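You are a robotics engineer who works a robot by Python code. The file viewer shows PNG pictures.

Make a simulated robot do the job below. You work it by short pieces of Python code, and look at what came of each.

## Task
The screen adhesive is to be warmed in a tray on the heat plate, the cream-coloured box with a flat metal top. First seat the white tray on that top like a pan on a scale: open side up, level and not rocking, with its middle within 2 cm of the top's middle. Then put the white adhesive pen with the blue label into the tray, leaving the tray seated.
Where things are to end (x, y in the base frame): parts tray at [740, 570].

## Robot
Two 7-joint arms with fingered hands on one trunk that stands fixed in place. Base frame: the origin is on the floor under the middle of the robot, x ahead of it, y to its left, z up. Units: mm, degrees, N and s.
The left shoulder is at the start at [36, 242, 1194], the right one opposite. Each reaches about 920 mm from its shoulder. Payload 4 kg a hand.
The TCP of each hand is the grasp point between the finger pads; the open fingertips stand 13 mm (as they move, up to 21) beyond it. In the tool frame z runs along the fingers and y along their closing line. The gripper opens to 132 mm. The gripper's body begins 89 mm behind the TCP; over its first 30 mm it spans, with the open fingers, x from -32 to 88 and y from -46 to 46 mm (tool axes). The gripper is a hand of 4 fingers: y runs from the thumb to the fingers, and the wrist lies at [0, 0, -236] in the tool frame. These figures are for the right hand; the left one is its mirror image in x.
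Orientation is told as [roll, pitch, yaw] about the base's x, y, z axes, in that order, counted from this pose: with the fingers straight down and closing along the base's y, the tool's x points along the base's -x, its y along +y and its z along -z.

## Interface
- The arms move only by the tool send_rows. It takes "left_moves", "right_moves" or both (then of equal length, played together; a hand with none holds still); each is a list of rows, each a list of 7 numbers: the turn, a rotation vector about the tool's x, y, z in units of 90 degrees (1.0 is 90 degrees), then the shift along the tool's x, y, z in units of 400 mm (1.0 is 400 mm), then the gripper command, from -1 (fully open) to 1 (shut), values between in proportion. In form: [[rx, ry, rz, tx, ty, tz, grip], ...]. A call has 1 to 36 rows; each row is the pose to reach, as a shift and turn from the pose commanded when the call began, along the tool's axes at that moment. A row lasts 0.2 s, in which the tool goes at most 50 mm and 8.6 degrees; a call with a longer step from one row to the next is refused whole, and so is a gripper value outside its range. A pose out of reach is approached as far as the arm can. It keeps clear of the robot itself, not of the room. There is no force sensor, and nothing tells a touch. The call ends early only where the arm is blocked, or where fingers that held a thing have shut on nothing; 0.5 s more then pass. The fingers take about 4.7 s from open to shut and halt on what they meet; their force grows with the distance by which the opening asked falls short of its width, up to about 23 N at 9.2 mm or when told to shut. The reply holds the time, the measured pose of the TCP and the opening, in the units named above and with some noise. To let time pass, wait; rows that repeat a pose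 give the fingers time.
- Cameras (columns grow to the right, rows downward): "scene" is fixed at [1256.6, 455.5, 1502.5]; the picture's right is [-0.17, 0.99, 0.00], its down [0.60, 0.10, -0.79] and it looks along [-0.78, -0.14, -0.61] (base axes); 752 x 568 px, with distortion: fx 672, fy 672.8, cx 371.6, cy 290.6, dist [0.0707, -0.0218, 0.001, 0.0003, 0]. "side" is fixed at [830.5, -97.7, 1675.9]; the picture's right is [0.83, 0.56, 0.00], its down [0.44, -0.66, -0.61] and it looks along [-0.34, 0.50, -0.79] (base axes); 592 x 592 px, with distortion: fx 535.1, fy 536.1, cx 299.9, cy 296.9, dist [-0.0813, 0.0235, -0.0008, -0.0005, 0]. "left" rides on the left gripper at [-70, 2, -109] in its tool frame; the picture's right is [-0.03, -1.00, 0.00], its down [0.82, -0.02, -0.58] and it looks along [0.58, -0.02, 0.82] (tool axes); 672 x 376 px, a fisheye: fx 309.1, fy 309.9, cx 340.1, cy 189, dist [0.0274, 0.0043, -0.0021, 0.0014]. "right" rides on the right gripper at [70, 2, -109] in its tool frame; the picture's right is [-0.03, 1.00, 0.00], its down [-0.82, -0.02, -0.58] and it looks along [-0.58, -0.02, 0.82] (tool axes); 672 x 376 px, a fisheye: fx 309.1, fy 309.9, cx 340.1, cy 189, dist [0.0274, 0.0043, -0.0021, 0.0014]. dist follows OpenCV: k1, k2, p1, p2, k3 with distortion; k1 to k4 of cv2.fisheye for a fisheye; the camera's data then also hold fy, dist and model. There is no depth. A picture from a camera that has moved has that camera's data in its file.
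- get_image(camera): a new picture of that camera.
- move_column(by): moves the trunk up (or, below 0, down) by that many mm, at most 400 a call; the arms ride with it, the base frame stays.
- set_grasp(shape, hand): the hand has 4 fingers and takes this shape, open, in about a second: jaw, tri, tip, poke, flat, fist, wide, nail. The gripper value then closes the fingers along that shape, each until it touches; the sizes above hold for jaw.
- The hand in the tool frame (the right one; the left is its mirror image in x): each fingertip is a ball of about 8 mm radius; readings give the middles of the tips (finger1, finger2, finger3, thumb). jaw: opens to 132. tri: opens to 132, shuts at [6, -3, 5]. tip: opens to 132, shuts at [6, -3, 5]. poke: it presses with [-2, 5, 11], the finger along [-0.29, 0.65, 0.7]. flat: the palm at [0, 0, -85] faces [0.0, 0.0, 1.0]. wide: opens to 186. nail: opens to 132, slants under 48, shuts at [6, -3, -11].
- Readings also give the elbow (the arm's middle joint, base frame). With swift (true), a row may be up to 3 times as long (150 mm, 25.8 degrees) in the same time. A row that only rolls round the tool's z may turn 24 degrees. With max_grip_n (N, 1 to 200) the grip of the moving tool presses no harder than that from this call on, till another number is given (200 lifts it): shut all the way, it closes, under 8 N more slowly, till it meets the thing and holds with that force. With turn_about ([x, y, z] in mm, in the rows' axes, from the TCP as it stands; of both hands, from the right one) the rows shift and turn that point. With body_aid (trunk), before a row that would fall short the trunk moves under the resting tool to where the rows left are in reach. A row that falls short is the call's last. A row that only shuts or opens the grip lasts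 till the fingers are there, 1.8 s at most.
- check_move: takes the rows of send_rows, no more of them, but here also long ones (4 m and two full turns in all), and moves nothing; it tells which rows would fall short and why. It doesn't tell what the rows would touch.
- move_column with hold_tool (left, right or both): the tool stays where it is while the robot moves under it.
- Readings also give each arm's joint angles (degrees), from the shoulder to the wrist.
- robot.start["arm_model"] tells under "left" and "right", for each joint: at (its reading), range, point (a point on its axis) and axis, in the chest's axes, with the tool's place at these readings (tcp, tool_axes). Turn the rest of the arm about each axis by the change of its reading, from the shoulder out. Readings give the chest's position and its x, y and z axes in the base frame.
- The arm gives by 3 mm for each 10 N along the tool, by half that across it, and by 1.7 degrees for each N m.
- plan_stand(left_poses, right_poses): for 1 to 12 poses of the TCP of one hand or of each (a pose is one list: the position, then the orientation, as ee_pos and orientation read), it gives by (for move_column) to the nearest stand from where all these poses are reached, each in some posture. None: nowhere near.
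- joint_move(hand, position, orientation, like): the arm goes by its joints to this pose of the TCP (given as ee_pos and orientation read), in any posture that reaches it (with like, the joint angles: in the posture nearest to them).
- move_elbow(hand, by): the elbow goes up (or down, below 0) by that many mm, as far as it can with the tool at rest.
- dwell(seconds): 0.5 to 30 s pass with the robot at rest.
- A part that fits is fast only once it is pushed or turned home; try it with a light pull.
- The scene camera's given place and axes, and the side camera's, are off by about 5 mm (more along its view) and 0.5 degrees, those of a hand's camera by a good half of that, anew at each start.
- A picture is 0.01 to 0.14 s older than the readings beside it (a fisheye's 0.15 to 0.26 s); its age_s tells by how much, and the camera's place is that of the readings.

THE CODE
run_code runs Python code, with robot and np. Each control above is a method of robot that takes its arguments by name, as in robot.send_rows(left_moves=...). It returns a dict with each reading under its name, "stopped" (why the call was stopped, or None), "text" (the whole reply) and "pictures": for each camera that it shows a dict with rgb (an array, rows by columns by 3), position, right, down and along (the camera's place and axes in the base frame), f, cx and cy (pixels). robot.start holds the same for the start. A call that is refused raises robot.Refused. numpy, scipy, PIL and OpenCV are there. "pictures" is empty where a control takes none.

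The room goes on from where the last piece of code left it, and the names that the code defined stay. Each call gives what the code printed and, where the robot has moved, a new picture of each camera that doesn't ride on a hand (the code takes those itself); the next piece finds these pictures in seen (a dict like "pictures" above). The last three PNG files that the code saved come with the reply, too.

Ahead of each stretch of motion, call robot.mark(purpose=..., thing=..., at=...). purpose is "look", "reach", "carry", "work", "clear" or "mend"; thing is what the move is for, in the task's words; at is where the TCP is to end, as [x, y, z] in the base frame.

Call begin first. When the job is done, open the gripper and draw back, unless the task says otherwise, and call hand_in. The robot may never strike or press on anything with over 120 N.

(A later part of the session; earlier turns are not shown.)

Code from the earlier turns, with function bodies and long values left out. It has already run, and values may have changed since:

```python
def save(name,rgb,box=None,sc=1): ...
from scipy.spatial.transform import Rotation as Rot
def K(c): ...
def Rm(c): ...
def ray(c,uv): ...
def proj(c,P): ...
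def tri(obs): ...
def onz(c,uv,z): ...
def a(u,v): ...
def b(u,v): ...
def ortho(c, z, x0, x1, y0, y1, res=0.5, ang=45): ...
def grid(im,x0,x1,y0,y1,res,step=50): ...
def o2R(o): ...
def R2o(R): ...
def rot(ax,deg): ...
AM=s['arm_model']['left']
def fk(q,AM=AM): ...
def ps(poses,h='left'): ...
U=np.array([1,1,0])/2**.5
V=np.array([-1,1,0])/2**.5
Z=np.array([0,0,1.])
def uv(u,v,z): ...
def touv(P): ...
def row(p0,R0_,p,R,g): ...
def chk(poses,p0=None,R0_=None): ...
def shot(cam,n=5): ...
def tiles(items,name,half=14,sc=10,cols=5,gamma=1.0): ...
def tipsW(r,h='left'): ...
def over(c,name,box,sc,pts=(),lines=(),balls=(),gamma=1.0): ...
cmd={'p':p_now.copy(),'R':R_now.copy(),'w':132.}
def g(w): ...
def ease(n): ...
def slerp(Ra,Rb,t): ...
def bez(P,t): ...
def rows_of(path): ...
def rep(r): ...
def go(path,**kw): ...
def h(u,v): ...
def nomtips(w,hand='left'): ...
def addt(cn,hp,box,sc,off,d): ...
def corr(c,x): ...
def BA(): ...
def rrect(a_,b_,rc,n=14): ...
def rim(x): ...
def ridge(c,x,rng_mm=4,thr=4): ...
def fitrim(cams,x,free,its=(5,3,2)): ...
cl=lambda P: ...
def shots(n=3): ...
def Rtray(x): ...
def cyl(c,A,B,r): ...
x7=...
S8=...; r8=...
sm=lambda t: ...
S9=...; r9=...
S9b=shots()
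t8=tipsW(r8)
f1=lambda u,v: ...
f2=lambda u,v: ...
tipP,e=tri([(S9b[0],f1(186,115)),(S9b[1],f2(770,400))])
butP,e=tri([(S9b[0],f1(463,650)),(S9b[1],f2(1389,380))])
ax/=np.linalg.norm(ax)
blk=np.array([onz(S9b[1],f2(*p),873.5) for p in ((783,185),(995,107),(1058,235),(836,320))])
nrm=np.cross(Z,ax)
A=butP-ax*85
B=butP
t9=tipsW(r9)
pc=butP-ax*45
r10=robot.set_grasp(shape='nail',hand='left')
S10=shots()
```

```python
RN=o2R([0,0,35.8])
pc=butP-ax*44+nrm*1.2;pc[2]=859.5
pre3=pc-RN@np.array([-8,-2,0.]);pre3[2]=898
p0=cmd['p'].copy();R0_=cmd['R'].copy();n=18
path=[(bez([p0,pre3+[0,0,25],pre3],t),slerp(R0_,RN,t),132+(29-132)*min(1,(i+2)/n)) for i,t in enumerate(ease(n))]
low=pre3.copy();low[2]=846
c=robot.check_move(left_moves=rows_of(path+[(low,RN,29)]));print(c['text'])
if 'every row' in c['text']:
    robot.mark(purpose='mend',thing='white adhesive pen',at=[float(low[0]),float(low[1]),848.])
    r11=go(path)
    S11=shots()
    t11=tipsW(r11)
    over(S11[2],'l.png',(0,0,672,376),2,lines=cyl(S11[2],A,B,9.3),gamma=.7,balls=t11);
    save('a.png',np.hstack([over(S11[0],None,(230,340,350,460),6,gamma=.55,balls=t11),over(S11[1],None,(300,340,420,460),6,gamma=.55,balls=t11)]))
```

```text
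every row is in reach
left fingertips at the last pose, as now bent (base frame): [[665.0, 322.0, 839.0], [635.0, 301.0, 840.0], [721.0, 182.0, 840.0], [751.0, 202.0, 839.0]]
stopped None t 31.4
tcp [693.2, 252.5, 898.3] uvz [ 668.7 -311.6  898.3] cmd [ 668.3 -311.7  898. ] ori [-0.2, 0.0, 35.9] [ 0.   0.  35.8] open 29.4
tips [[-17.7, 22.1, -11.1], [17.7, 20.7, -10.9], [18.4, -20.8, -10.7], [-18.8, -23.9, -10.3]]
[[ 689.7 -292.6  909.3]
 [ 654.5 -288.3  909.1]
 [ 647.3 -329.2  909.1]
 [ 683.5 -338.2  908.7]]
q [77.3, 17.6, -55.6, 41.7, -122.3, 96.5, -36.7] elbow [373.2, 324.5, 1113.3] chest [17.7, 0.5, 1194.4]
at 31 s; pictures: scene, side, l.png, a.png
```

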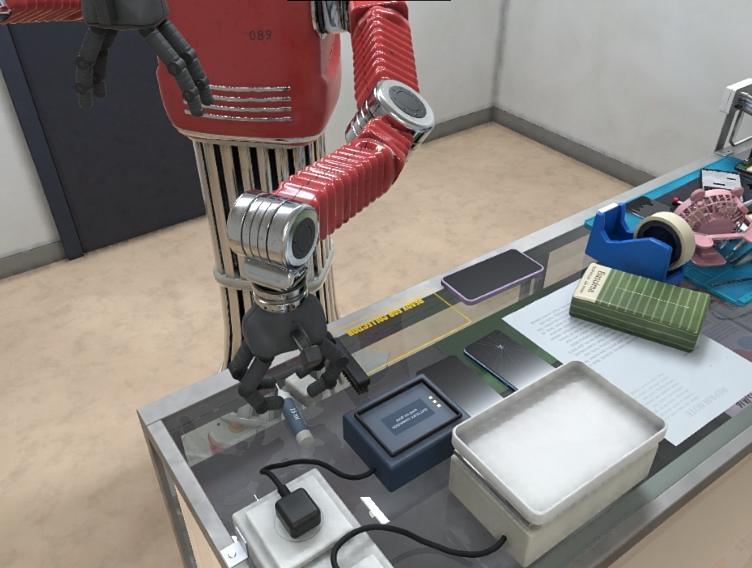

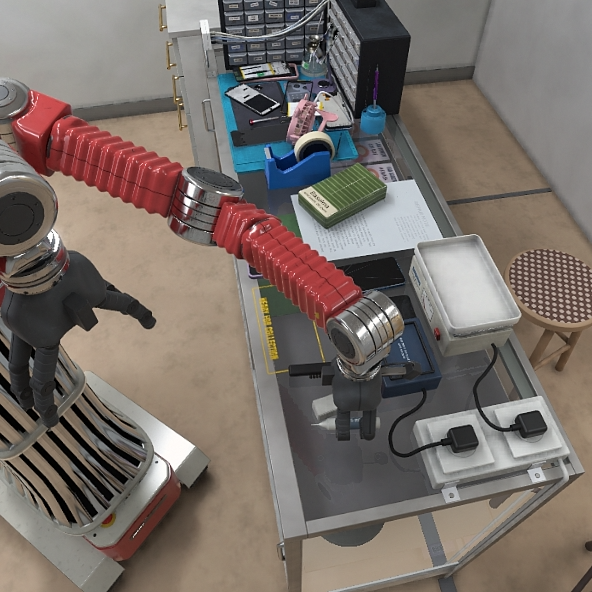

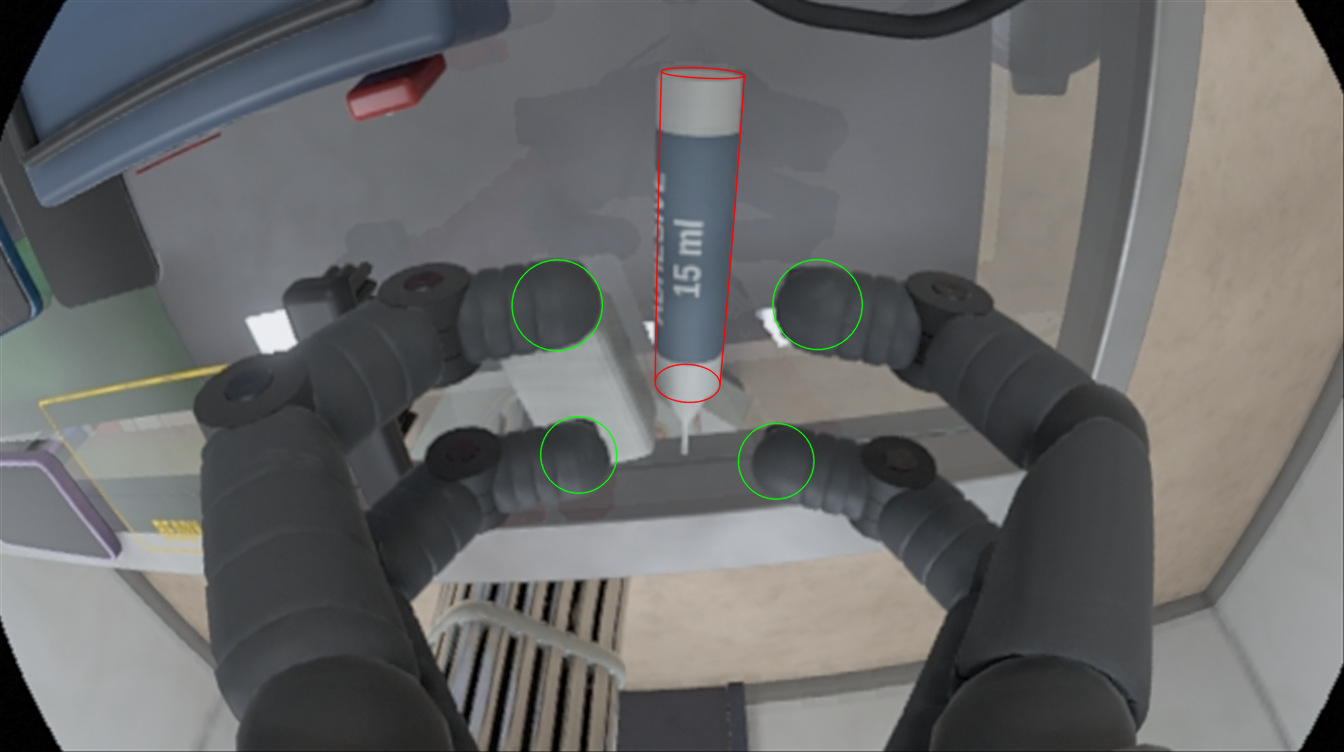

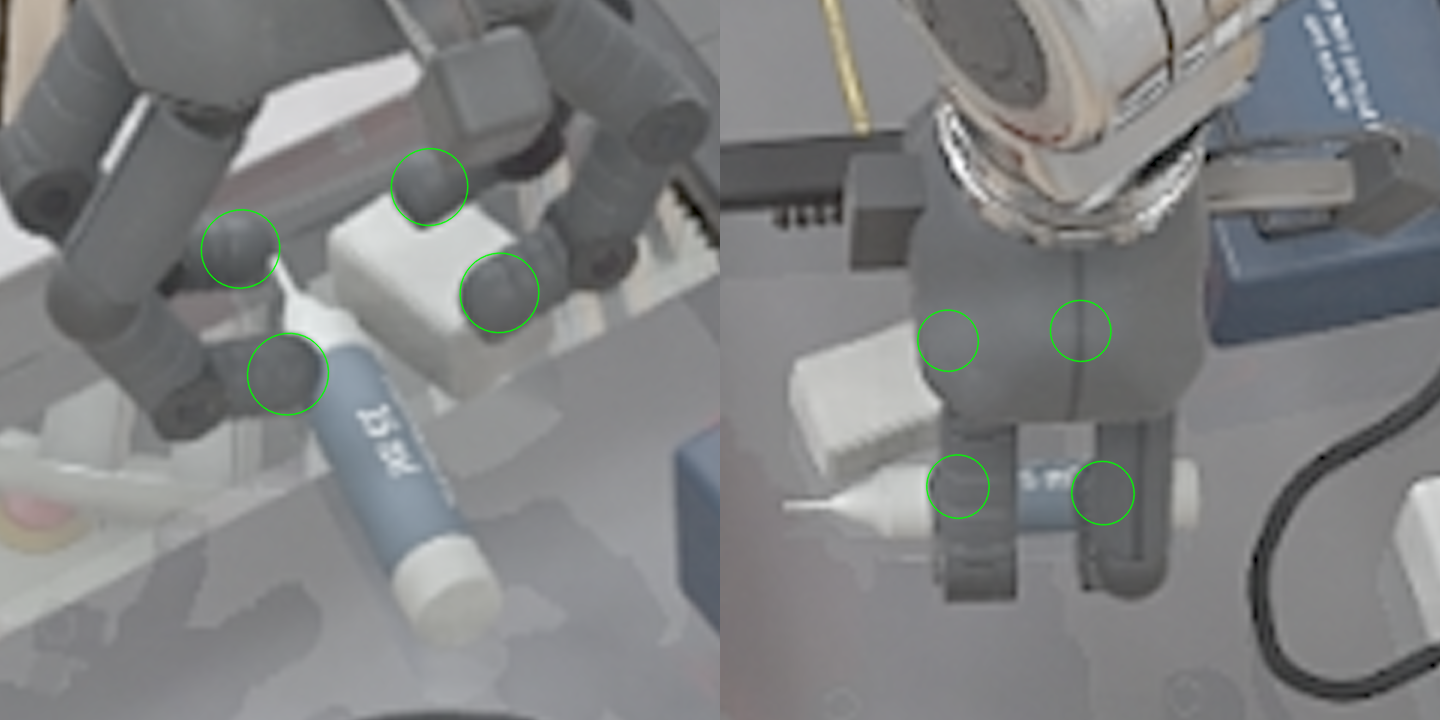

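```python
c=S11[2];p1=np.array(r11['left_ee_pos']);R1=o2R(r11['left_orientation'])
for nm,px,xx in (('f distal',(424,283),-26.5),('f mid',(250,385),-28),('t distal',(950,291),-26.5),('f2 distal',(463,452),9.5),('f3 distal',(900,460),9.5)):
    o=R1.T@(c['position']-p1);d=R1.T@ray(c,h(*px));print(nm,o+d*(xx-o[0])/d[0])
pf=lambda P:np.array([(P-butP)@ax,(P-butP)@nrm,P[2]])
print('pen edges',[pf(onz(c,h(*p),859.4)) for p in ((657,100),(741,100),(656,340),(722,340),(684,454))])
print('block',[pf(onz(S10[2],h(*p),873.5)) for p in ((566,328),(484,331))])
blk2=np.vstack([blk,blk[:1]]);b0=blk2.copy();b0[:,2]=850
dens=lambda P:np.vstack([np.linspace(P[i],P[i+1],8) for i in range(len(P)-1)])
save('a.png',np.hstack([over(S10[2],None,(220,110,340,230),6,lines=[dens(blk2),dens(b0)]),over(S11[2],None,(240,115,360,235),6,lines=[dens(blk2),dens(b0)])]))
over(S11[0],'b.png',(240,355,350,420),12,gamma=.45);
```

```text
f distal [-26.5  42.4 -19.8]
f mid [-28.   56.5 -50.7]
t distal [-26.5 -44.9 -17.4]
f2 distal [  9.5  41.8 -20.4]
f3 distal [  9.5 -43.7 -19.9]
pen edges [array([ -6.9,  10.1, 859.4]), array([ -6. ,  -9. , 859.4]), array([-71.7,   9.2, 859.4]), array([-71. ,  -8.9, 859.4]), array([-113.4,   -0.1,  859.4])]
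block [array([-59.3,  25.6, 873.5]), array([-69.4,  51. , 873.5])]
at 31 s; pictures: a.png, b.png
```

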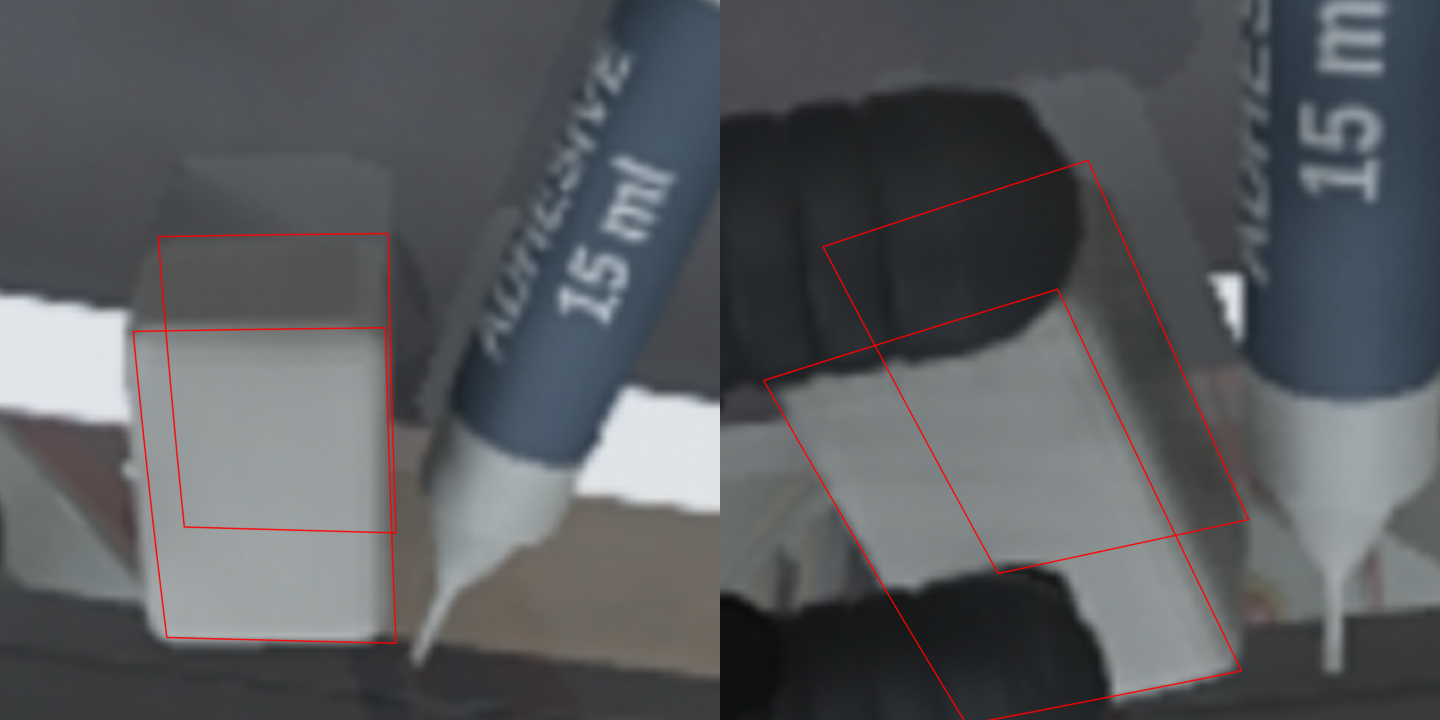

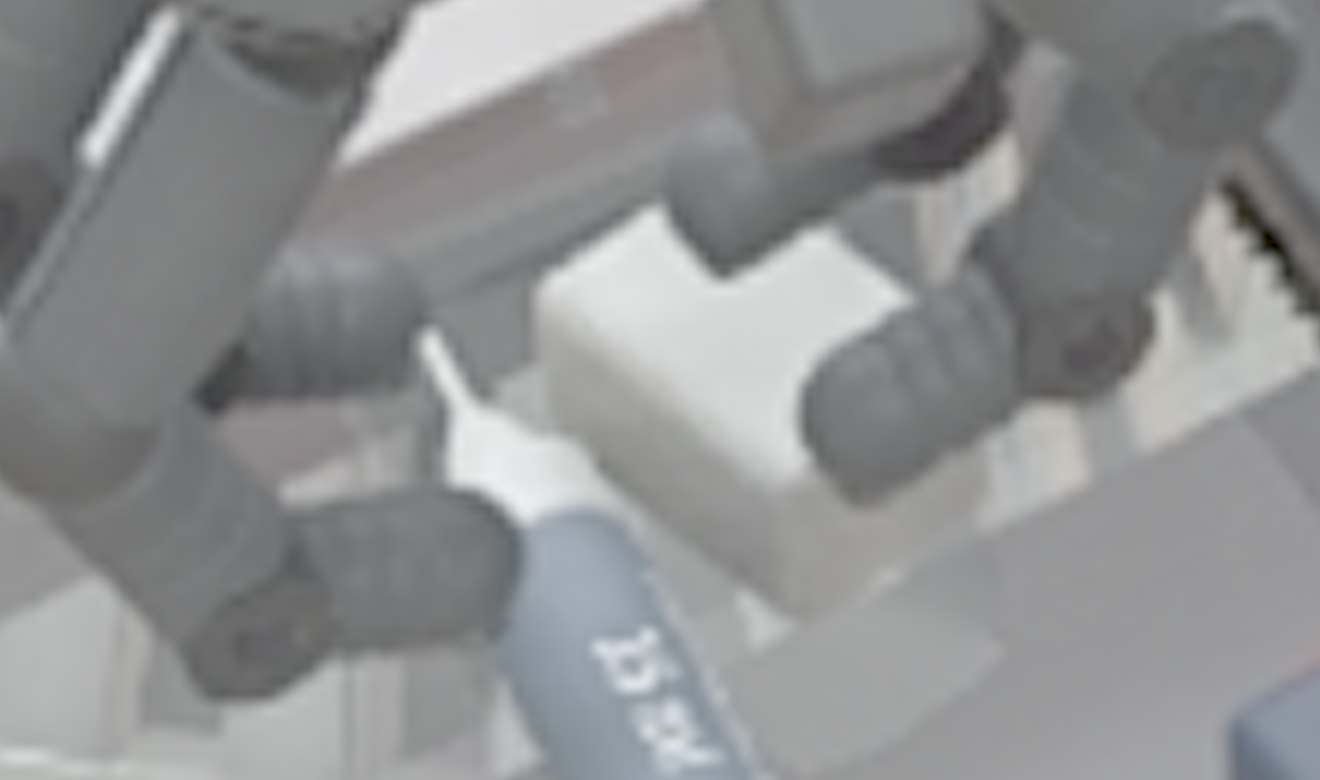

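```python
pg2=butP-ax*31.5+nrm*.7;pg2[2]=846.5
robot.mark(purpose='mend',thing='white adhesive pen',at=[float(x) for x in pg2])
r12=robot.move_column(by=-170,hold_tool='left')
print(r12['text'])
cmd['p']=np.array(r12['left_ee_pos']);cmd['R']=o2R(r12['left_orientation'])
rep(r12)
sh=np.array(r12['chest position'])+np.array(r12['chest axes']).T@np.array(AM['point'][1]);print('shoulder',sh,touv(sh))
print(robot.check_move(left_moves=[[0,0,0,0,0,0,g(29)]])['text']);print(tipsW(r12))
S12=shots()
over(S12[2],'l.png',(0,0,672,376),2,lines=cyl(S12[2],A,B,9.3)+[dens(blk2)],gamma=.7);
```

```text
clock: 34.5
left_ee_pos: [692.1, 252.0, 898.9]
left_orientation: [-0.2, -0.1, 35.9]
left_opening: 29.5
left_shape: nail
left_fingertips: [[-18.0, 22.7, -11.2], [17.7, 22.8, -11.2], [17.7, -22.7, -10.8], [-17.6, -23.1, -10.6]]
left_joint angles: [96.1, 22.7, -51.8, 56.3, -116.5, 115.6, -28.4]
left_elbow: [404.7, 355.0, 1008.8]
right_ee_pos: [471.2, 21.9, 1005.8]
right_orientation: [-0.1, 0.0, 0.2]
right_opening: 131.9
right_shape: jaw
right_fingertips: [[17.2, 74.8, 6.0], [-17.3, 74.8, 5.2], [-17.5, -74.4, 4.8], [17.2, -74.3, 5.7]]
right_joint angles: [112.3, 8.7, -66.0, 89.8, 101.4, -115.1, -4.2]
right_elbow: [418.5, -269.0, 1100.7]
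trunk travel left (down, up): [-251.0, 504.0]
chest position: [54.2, -1.1, 1024.6]
chest axes: [[0.9787, 0.0, -0.2051], [0.0, 1.0, 0.0], [0.2051, 0.0, 0.9787]]
stopped None t 34.5
tcp [692.1, 252.0, 898.9] uvz [ 667.6 -311.2  898.9] cmd [ 667.6 -311.2  898.9] ori [-0.2, -0.1, 35.9] [-0.2 -0.1 35.9] open 29.5
tips [[-18.0, 22.7, -11.2], [17.7, 22.8, -11.2], [17.7, -22.7, -10.8], [-17.6, -23.1, -10.6]]
[[ 688.9 -291.6  910.1]
 [ 653.7 -285.8  910. ]
 [ 646.5 -330.8  909.7]
 [ 681.3 -336.8  909.6]]
q [96.1, 22.7, -51.8, 56.3, -116.5, 115.6, -28.4] elbow [404.7, 355.0, 1008.8] chest [54.2, -1.1, 1024.6]
shoulder [  73.1  241.2 1022.2] [ 222.2  118.9 1022.2]
every row is in reach
left fingertips at the last pose, as now bent (base frame): [[693.0, 281.0, 909.0], [664.0, 260.0, 909.0], [691.0, 223.0, 909.0], [720.0, 244.0, 909.0]]
[[693.3 281.  910.1]
 [664.4 260.1 910. ]
 [691.  223.3 909.7]
 [719.9 243.6 909.6]]
at 34 s; pictures: scene, side, l.png
```

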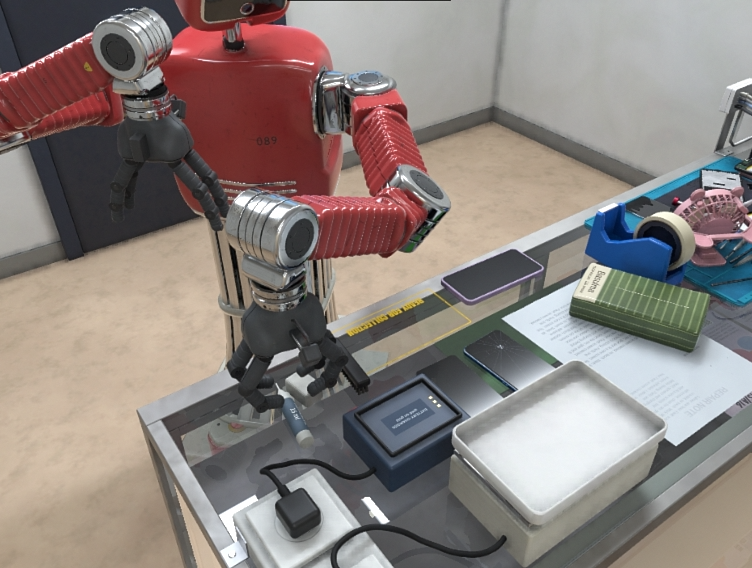

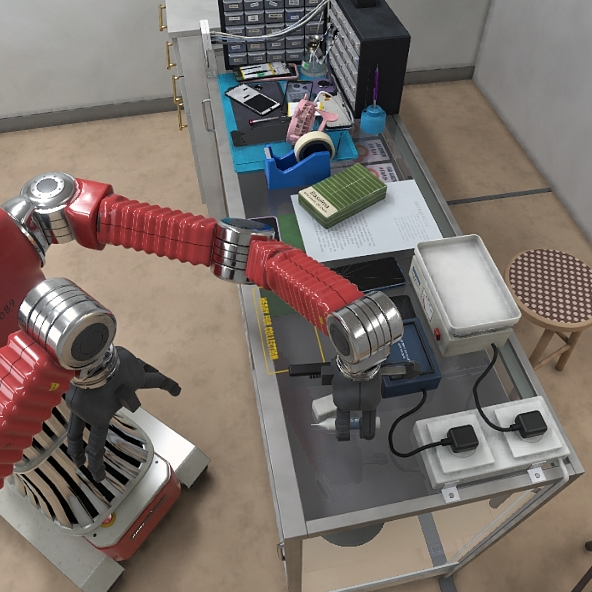

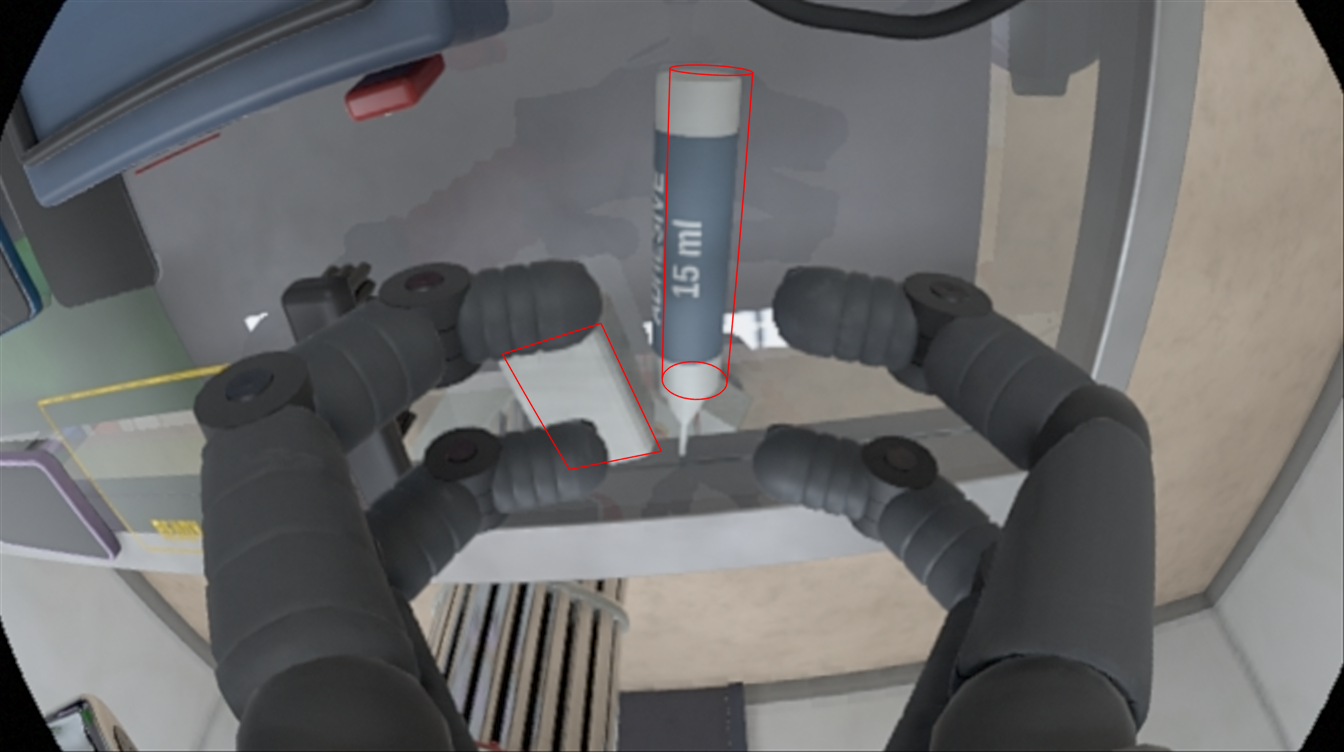

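```python
cmd['p']=(pre3+cmd['p'])/2;cmd['R']=RN.copy()
p0=cmd['p'].copy()
RN2=o2R([0,0,35.8])
path=[]
for t in ease(9):
    p=p0+(pg2-p0)*sm(t/.45)**.8;p[2]=p0[2]+(pg2[2]-p0[2])*t
    path.append((p,RN2,29))
print(np.array([pf(p) for p,_,_ in path]))
path+=[(pg2,RN2,0)]
c=robot.check_move(left_moves=rows_of(path));print(c['text'])
if 'every row' in c['text']:
    robot.mark(purpose='mend',thing='white adhesive pen',at=[float(x) for x in pg2])
    r13=go(path,max_grip_n=5)
    S13=shots()
    t13=tipsW(r13)
    over(S13[2],'l.png',(0,0,672,376),2,gamma=.7);
    save('a.png',np.hstack([over(S13[0],None,(255,385,335,465),9,gamma=.55),over(S13[2],None,(270,120,410,300),4,gamma=.55)]))
```

```text
[[-51.7   3.3 896.9]
 [-47.4   2.7 892.4]
 [-38.8   1.6 885.5]
 [-31.8   0.7 877. ]
 [-31.5   0.7 868. ]
 [-31.5   0.7 859.5]
 [-31.5   0.7 852.6]
 [-31.5   0.7 848.1]
 [-31.5   0.7 846.5]]
every row is in reach
left fingertips at the last pose, as now bent (base frame): [[712.0, 291.0, 857.0], [683.0, 270.0, 857.0], [710.0, 233.0, 857.0], [739.0, 254.0, 857.0]]
stopped None t 37.7
tcp [711.3, 261.2, 846.4] uvz [ 687.7 -318.3  846.4] cmd [ 688.1 -317.5  846.5] ori [-0.2, 0.0, 35.9] [ 0.   0.  35.8] open 16.1
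tips [[-17.7, 14.0, -12.2], [18.4, 15.7, -12.5], [18.6, -15.2, -11.8], [-18.0, -16.2, -11.7]]
[[ 707.4 -307.2  858.6]
 [ 672.  -299.8  858.8]
 [ 666.9 -330.3  858.3]
 [ 702.9 -337.1  858.2]]
q [96.5, 23.9, -62.7, 51.2, -110.1, 105.9, -30.8] elbow [406.7, 360.2, 1001.3] chest [54.7, 0.2, 1024.3]
at 38 s; pictures: scene, side, l.png, a.png
```

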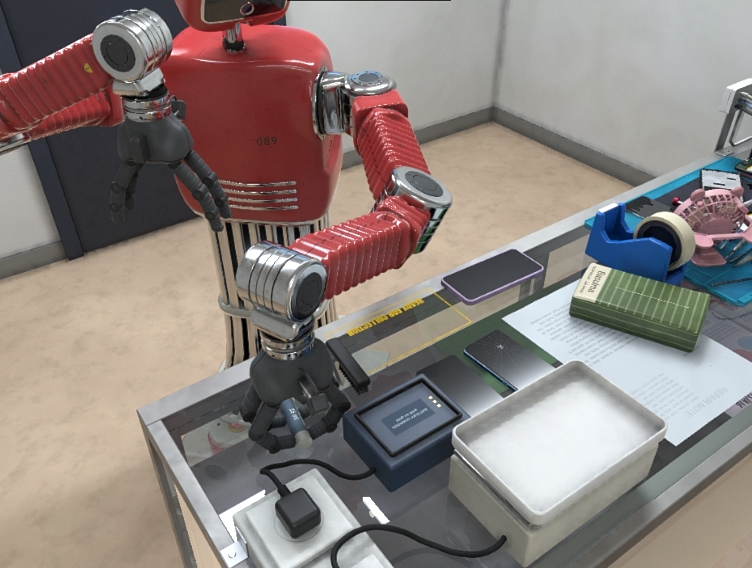

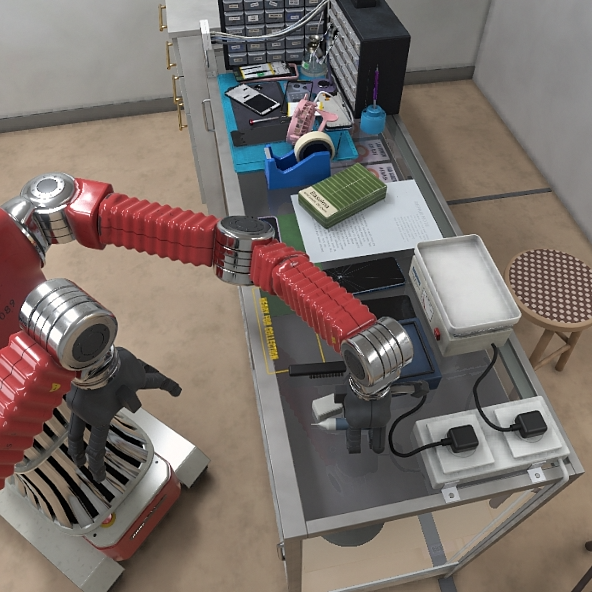

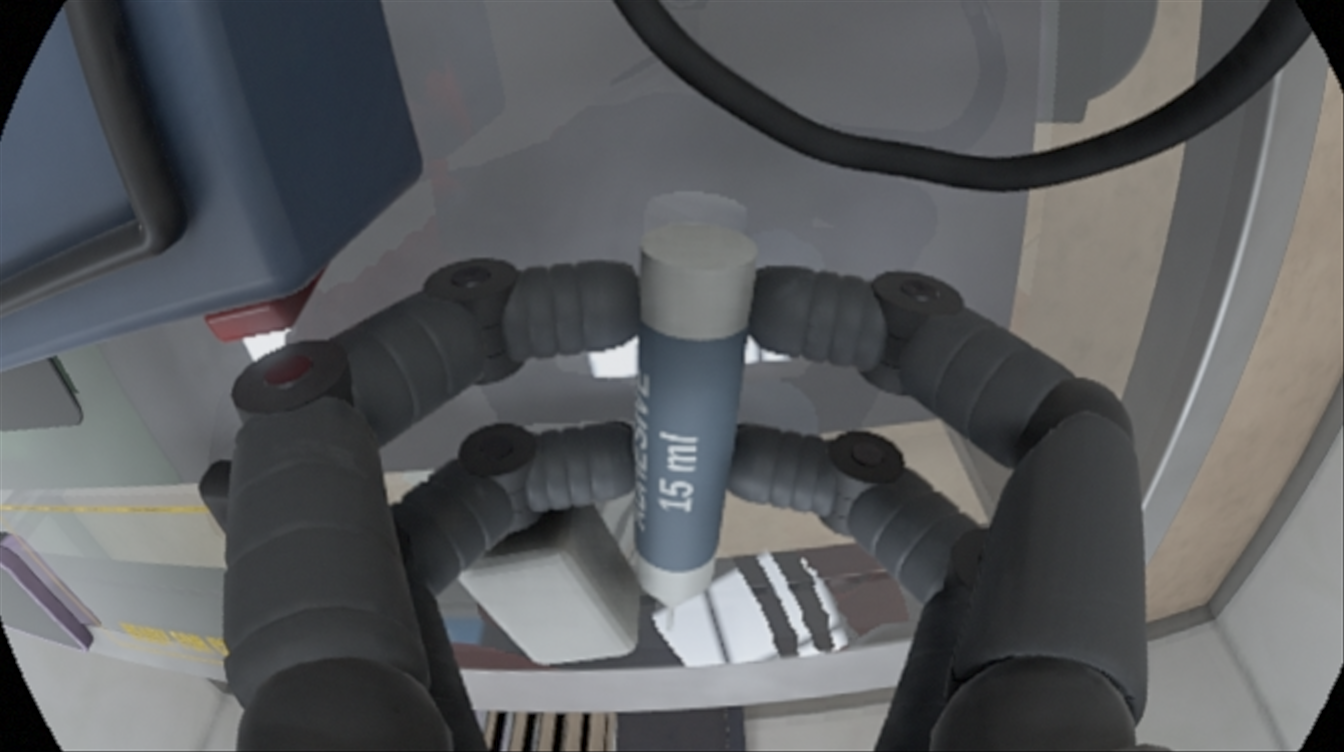

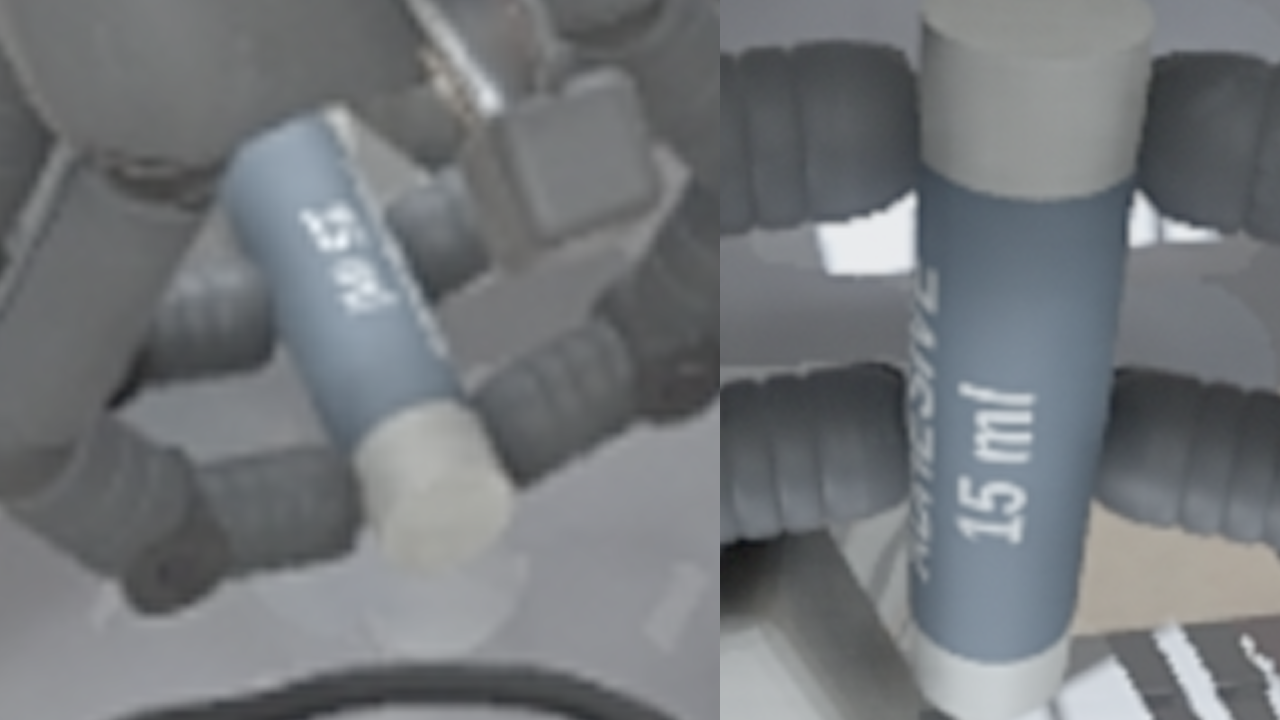

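```python
p0=cmd['p'].copy()
path=[(p0+[0,0,z],RN2,0) for z in (4,12,20,28,32)]
c=robot.check_move(left_moves=rows_of(path));print(c['text'])
robot.mark(purpose='carry',thing='white adhesive pen',at=[float(x) for x in uv(931,-80,935)])
r14=go(path)
S14=shots()
over(S14[2],'l.png',(0,0,672,376),2,gamma=.7);
save('a.png',np.hstack([over(S14[0],None,(255,365,335,445),9,gamma=.55),over(S14[2],None,(270,120,410,300),4,gamma=.55)]))
```

```text
every row is in reach
left fingertips at the last pose, as now bent (base frame): [[717.0, 284.0, 890.0], [687.0, 264.0, 890.0], [705.0, 239.0, 890.0], [735.0, 260.0, 890.0]]
stopped None t 39.1
tcp [711.8, 261.0, 876.6] uvz [ 687.9 -318.8  876.6] cmd [ 688.1 -317.5  878.5] ori [-0.2, 0.0, 35.9] [ 0.   0.  35.8] open 15.9
tips [[-17.7, 14.0, -12.2], [17.7, 15.0, -10.7], [18.4, -14.6, -11.0], [-18.0, -16.2, -11.7]]
[[ 707.6 -307.7  888.8]
 [ 672.8 -301.1  887.2]
 [ 667.4 -330.2  887.7]
 [ 703.1 -337.6  888.4]]
q [99.7, 22.9, -62.7, 49.2, -109.5, 108.2, -31.5] elbow [406.8, 355.5, 1022.9] chest [54.8, 0.1, 1024.3]
at 39 s; pictures: scene, side, l.png, a.png
```

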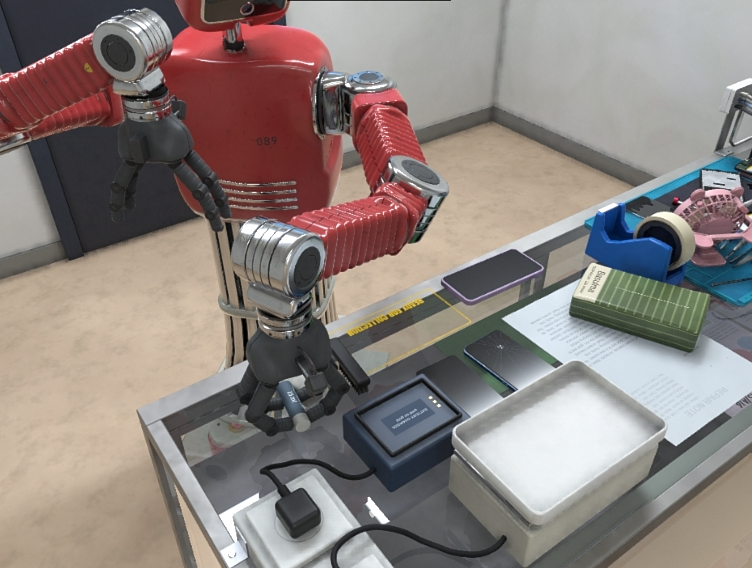

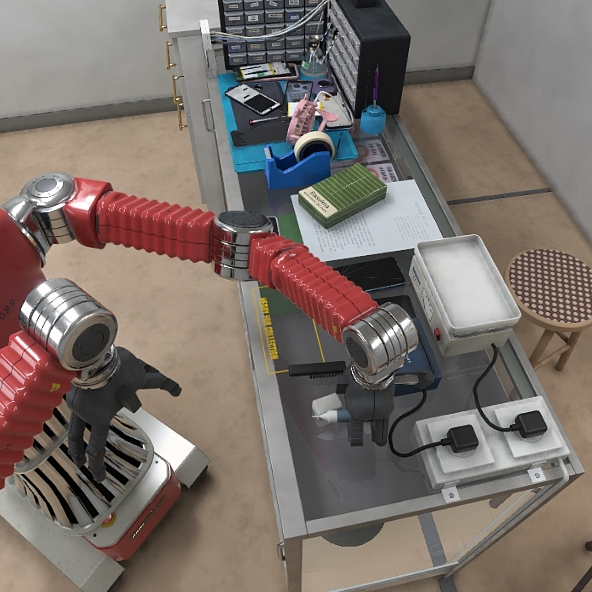

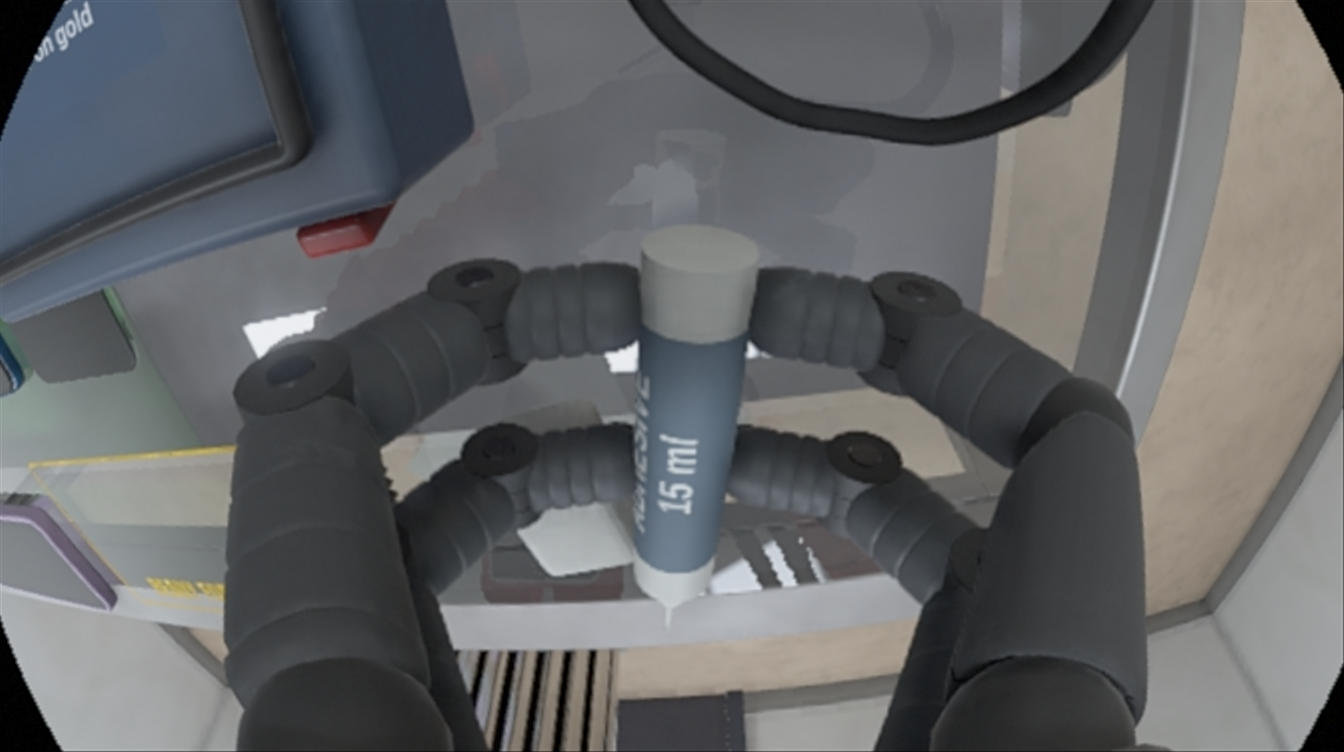

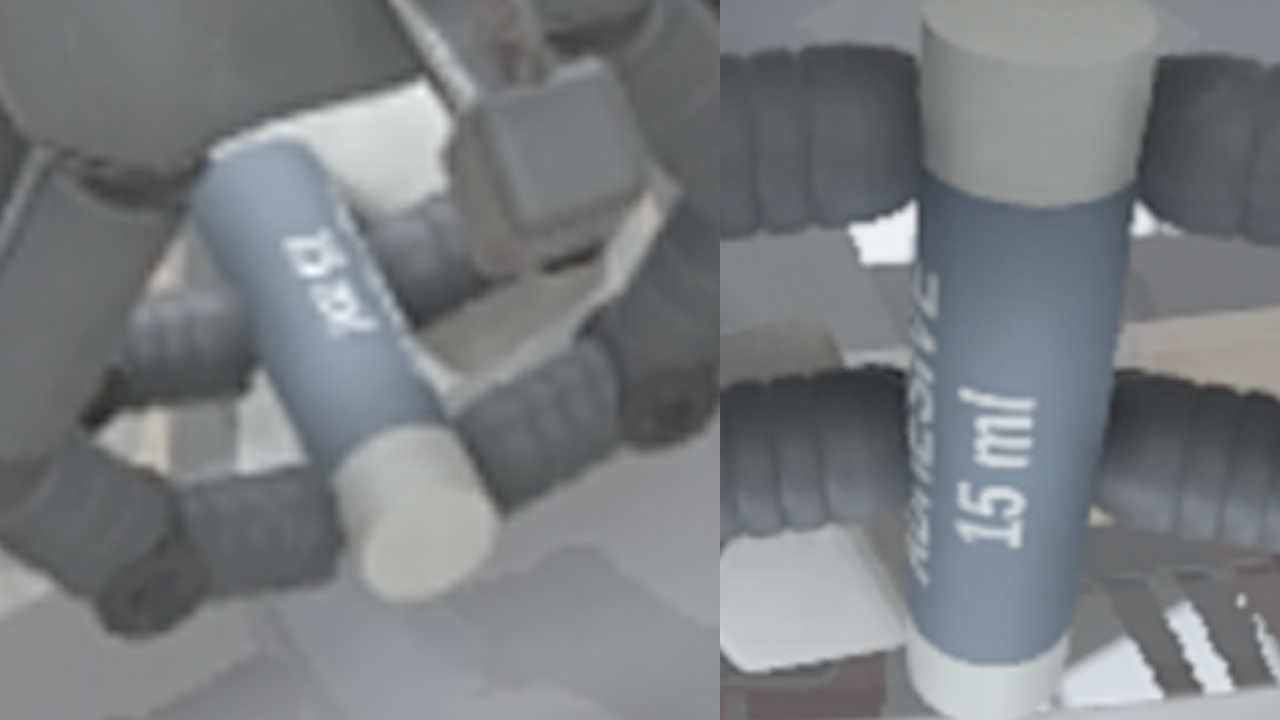

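```python
sh=np.array(r14['chest position'])+np.array(r14['chest axes']).T@np.array(AM['point'][1])
TH=19.5
RL=rot(-V,TH)@o2R([0,0,135])
mid=uv(928.5,-73,929.7+14.8)
pl=mid+RL@np.array([0,0,11.4]);hov2=pl+[0,0,22]-U*6
p0=cmd['p'].copy()
def Rp(t):
    d=rot(Z,-40*(1-sm(t)))@U
    return rot(np.cross(d,Z),TH*sm(t/.55)**.8)@o2R([0,0,35.8+(135-35.8)*np.clip((t-.02)/.96,0,1)])
path=[(bez([p0,p0+[0,0,95]+U*8,uv(760,-230,1010),hov2+[0,0,55]-U*22,hov2],t),Rp(t),0) for t in ease(24)]
prev=(p0,cmd['R'])
for p,R,_ in path:
    print(touv(p),'tip',touv(p+R@[82,0,-13]),'knuckle',touv(p+R@[0,36,-20]),'wd %.0f'%np.linalg.norm(p-236*R[:,2]-sh),'step %.0f %.1f'%(np.linalg.norm(p-prev[0]),np.degrees(Rot.from_matrix(prev[1].T@R).magnitude())));prev=(p,R)
print(touv(pl),np.linalg.norm(pl-236*RL[:,2]-sh))
print(robot.check_move(left_moves=rows_of(path+[(pl,RL,0)]))['text'])
```

```text
[ 688.2 -317.5  880.1] tip [ 607.3 -304.4  893.1] knuckle [ 694.  -282.   900.1] wd 645 step 2 0.0
[ 688.7 -317.4  884.9] tip [ 607.8 -304.2  897.7] knuckle [ 694.4 -281.8  904.8] wd 645 step 5 0.2
[ 689.8 -316.8  892.5] tip [ 608.4 -306.2  904.7] knuckle [ 694.2 -280.9  912.2] wd 645 step 8 1.9
[ 691.8 -315.2  902.4] tip [ 609.7 -308.8  913.6] knuckle [ 694.1 -279.   921.9] wd 643 step 10 3.1
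[ 695.1 -312.   914.1] tip [ 612.6 -310.8  923.8] knuckle [ 694.7 -275.4  933. ] wd 640 step 13 4.0
[ 700.2 -306.6  926.9] tip [ 617.7 -311.6  934.7] knuckle [ 696.5 -269.7  944.8] wd 635 step 15 4.9
[ 707.6 -298.3  940. ] tip [ 625.6 -310.3  945.6] knuckle [ 700.1 -261.3  956.7] wd 628 step 17 5.6
[ 717.7 -286.6  952.8] tip [ 637.1 -306.5  956.2] knuckle [ 706.1 -250.1  967.9] wd 621 step 20 6.2
[ 730.7 -271.5  964.6] tip [ 652.6 -299.6  966. ] knuckle [ 714.9 -235.9  977.9] wd 613 step 23 6.7
[ 746.7 -253.   974.9] tip [ 672.1 -289.5  974.8] knuckle [ 726.6 -219.   986.4] wd 607 step 27 6.9
[ 765.3 -231.6  983.3] tip [ 695.4 -276.3  982.3] knuckle [ 741.1 -199.8  993.1] wd 604 step 30 6.9
[ 786.  -208.3  989.5] tip [ 721.6 -260.7  988.5] knuckle [ 758.1 -179.2  998.1] wd 606 step 32 6.8
[ 807.9 -184.   993.2] tip [ 750.  -243.5  993.2] knuckle [ 776.8 -158.2 1001.3] wd 613 step 33 6.7
[ 829.9 -160.2  994.6] tip [ 779.  -225.8  995.8] knuckle [ 796.2 -137.9 1002.5] wd 622 step 32 6.5
[ 851.  -138.   993.8] tip [ 807.6 -208.7  996.3] knuckle [ 815.1 -119.3 1001.4] wd 632 step 31 6.3
[ 870.2 -118.5  990.9] tip [ 834.3 -193.3  994.9] knuckle [ 832.6 -103.5  998.3] wd 642 step 27 6.0
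[ 886.7 -102.6  986.5] tip [ 858.  -180.3  992.1] knuckle [847.9 -91.  993.7] wd 651 step 23 5.5
[900.1 -90.5 981. ] tip [ 878.1 -170.2  988.2] knuckle [860.4 -82.1 988.1] wd 658 step 19 5.0
[910.2 -82.1 975. ] tip [ 894.2 -163.1  983.7] knuckle [870.  -76.6 981.9] wd 664 step 14 4.4
[917.4 -77.  969. ] tip [ 906.4 -158.6  979.2] knuckle [876.9 -73.9 975.9] wd 667 step 11 3.7
[921.9 -74.3 963.6] tip [ 915.1 -156.3  975.1] knuckle [881.3 -73.1 970.5] wd 670 step 8 3.0
[924.6 -73.3 959.4] tip [ 920.3 -155.3  971.7] knuckle [884.  -73.3 966.2] wd 671 step 5 1.9
[925.9 -73.  956.7] tip [ 921.6 -155.   968.9] knuckle [885.3 -73.  963.5] wd 671 step 3 0.0
[926.3 -73.  955.8] tip [ 922. -155.  968.] knuckle [885.7 -73.  962.6] wd 671 step 1 0.0
[932.3 -73.  933.8] 672.2614966789931
every row is in reach
left fingertips at the last pose, as now bent (base frame): [[685.0, 608.0, 940.0], [710.0, 582.0, 938.0], [730.0, 602.0, 948.0], [705.0, 628.0, 950.0]]
at 39 s; pictures: scene, side
```

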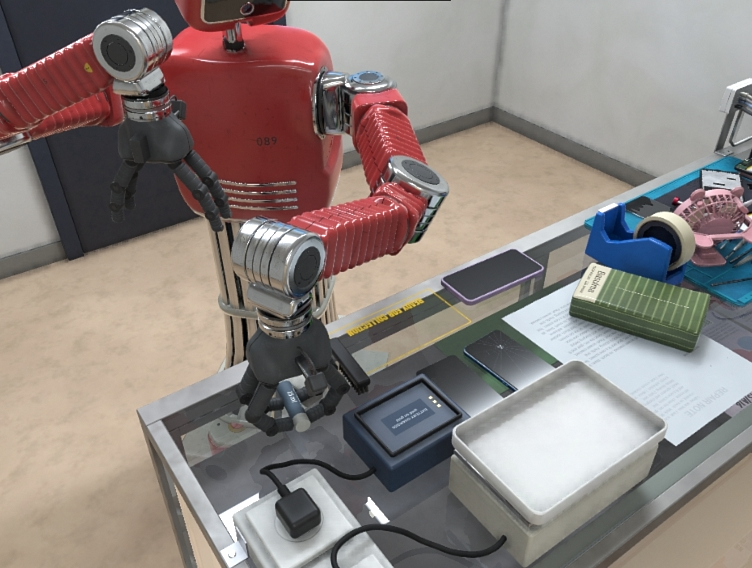

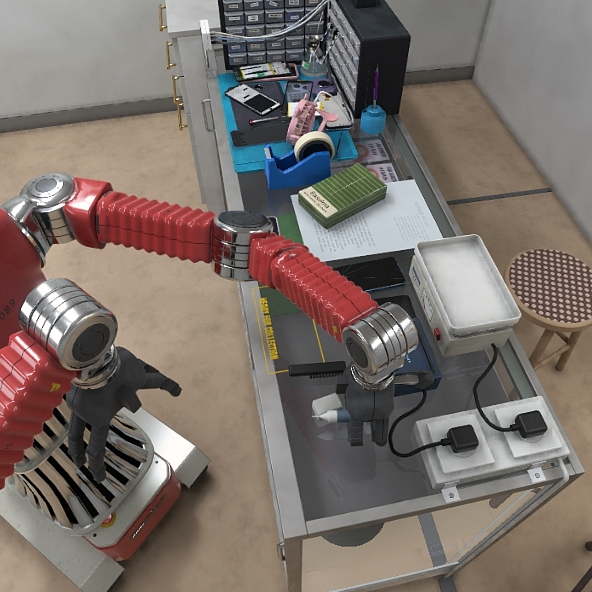

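```python
TH=18.5
RL=rot(-V,TH)@o2R([0,0,135])
mid=uv(928,-73,929.7+14.5)
pl=mid+RL@np.array([0,0,11.4]);hov2=pl+[0,0,18]-U*5
path=[(bez([p0,p0+[0,0,95]+U*8,uv(760,-230,1010),hov2+[0,0,60]-U*22,hov2],t),Rp(t),0) for t in ease(24)]
c=robot.check_move(left_moves=rows_of(path+[(pl,RL,0)]));print(c['text'])
if 'every row' in c['text']:
    robot.mark(purpose='carry',thing='white adhesive pen',at=[float(x) for x in pl])
    r15=go(path)
    S15=shots()
    def penAB(r):
        p=np.array(r['left_ee_pos']);R=o2R(r['left_orientation']);return p+R@[54,0,-13.3],p+R@[-31,-.7,-13.3]
    A,B=penAB(r15);print(touv(A),touv(B))
    ln=[cl(rim(x7))];t15=tipsW(r15)
    over(S15[2],'l.png',(0,0,672,376),2,lines=cyl(S15[2],A,B,9.3)+ln);
    save('a.png',np.hstack([over(S15[0],None,(510,330,640,455),6,lines=cyl(S15[0],A,B,9.3),balls=t15),over(S15[1],None,(395,200,520,325),6,lines=cyl(S15[1],A,B,9.3),balls=t15)]))
```

```text
every row is in reach
left fingertips at the last pose, as now bent (base frame): [[685.0, 608.0, 940.0], [710.0, 582.0, 938.0], [730.0, 602.0, 948.0], [705.0, 628.0, 949.0]]
stopped None t 44.4
tcp [706.3, 604.4, 950.5] uvz [926.8 -72.1 950.5] cmd [926.6 -73.  951.4] ori [-18.6, -0.1, 135.2] [-18.5   0.  135. ] open 15.3
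tips [[-16.8, 14.5, -10.9], [17.7, 15.0, -10.7], [18.4, -14.6, -11.0], [-18.0, -16.2, -11.7]]
[[909.5 -55.3 956.2]
 [909.2 -89.8 955.8]
 [937.2 -90.4 965.6]
 [938.4 -54.  966.8]]
q [110.8, 39.8, -66.9, 28.4, -122.5, 93.4, 29.1] elbow [356.2, 445.7, 1079.0] chest [54.7, 0.2, 1024.6]
[ 922.8 -126.1  963. ] [923.1 -41.1 963.4]
at 44 s; pictures: scene, side, l.png, a.png
```

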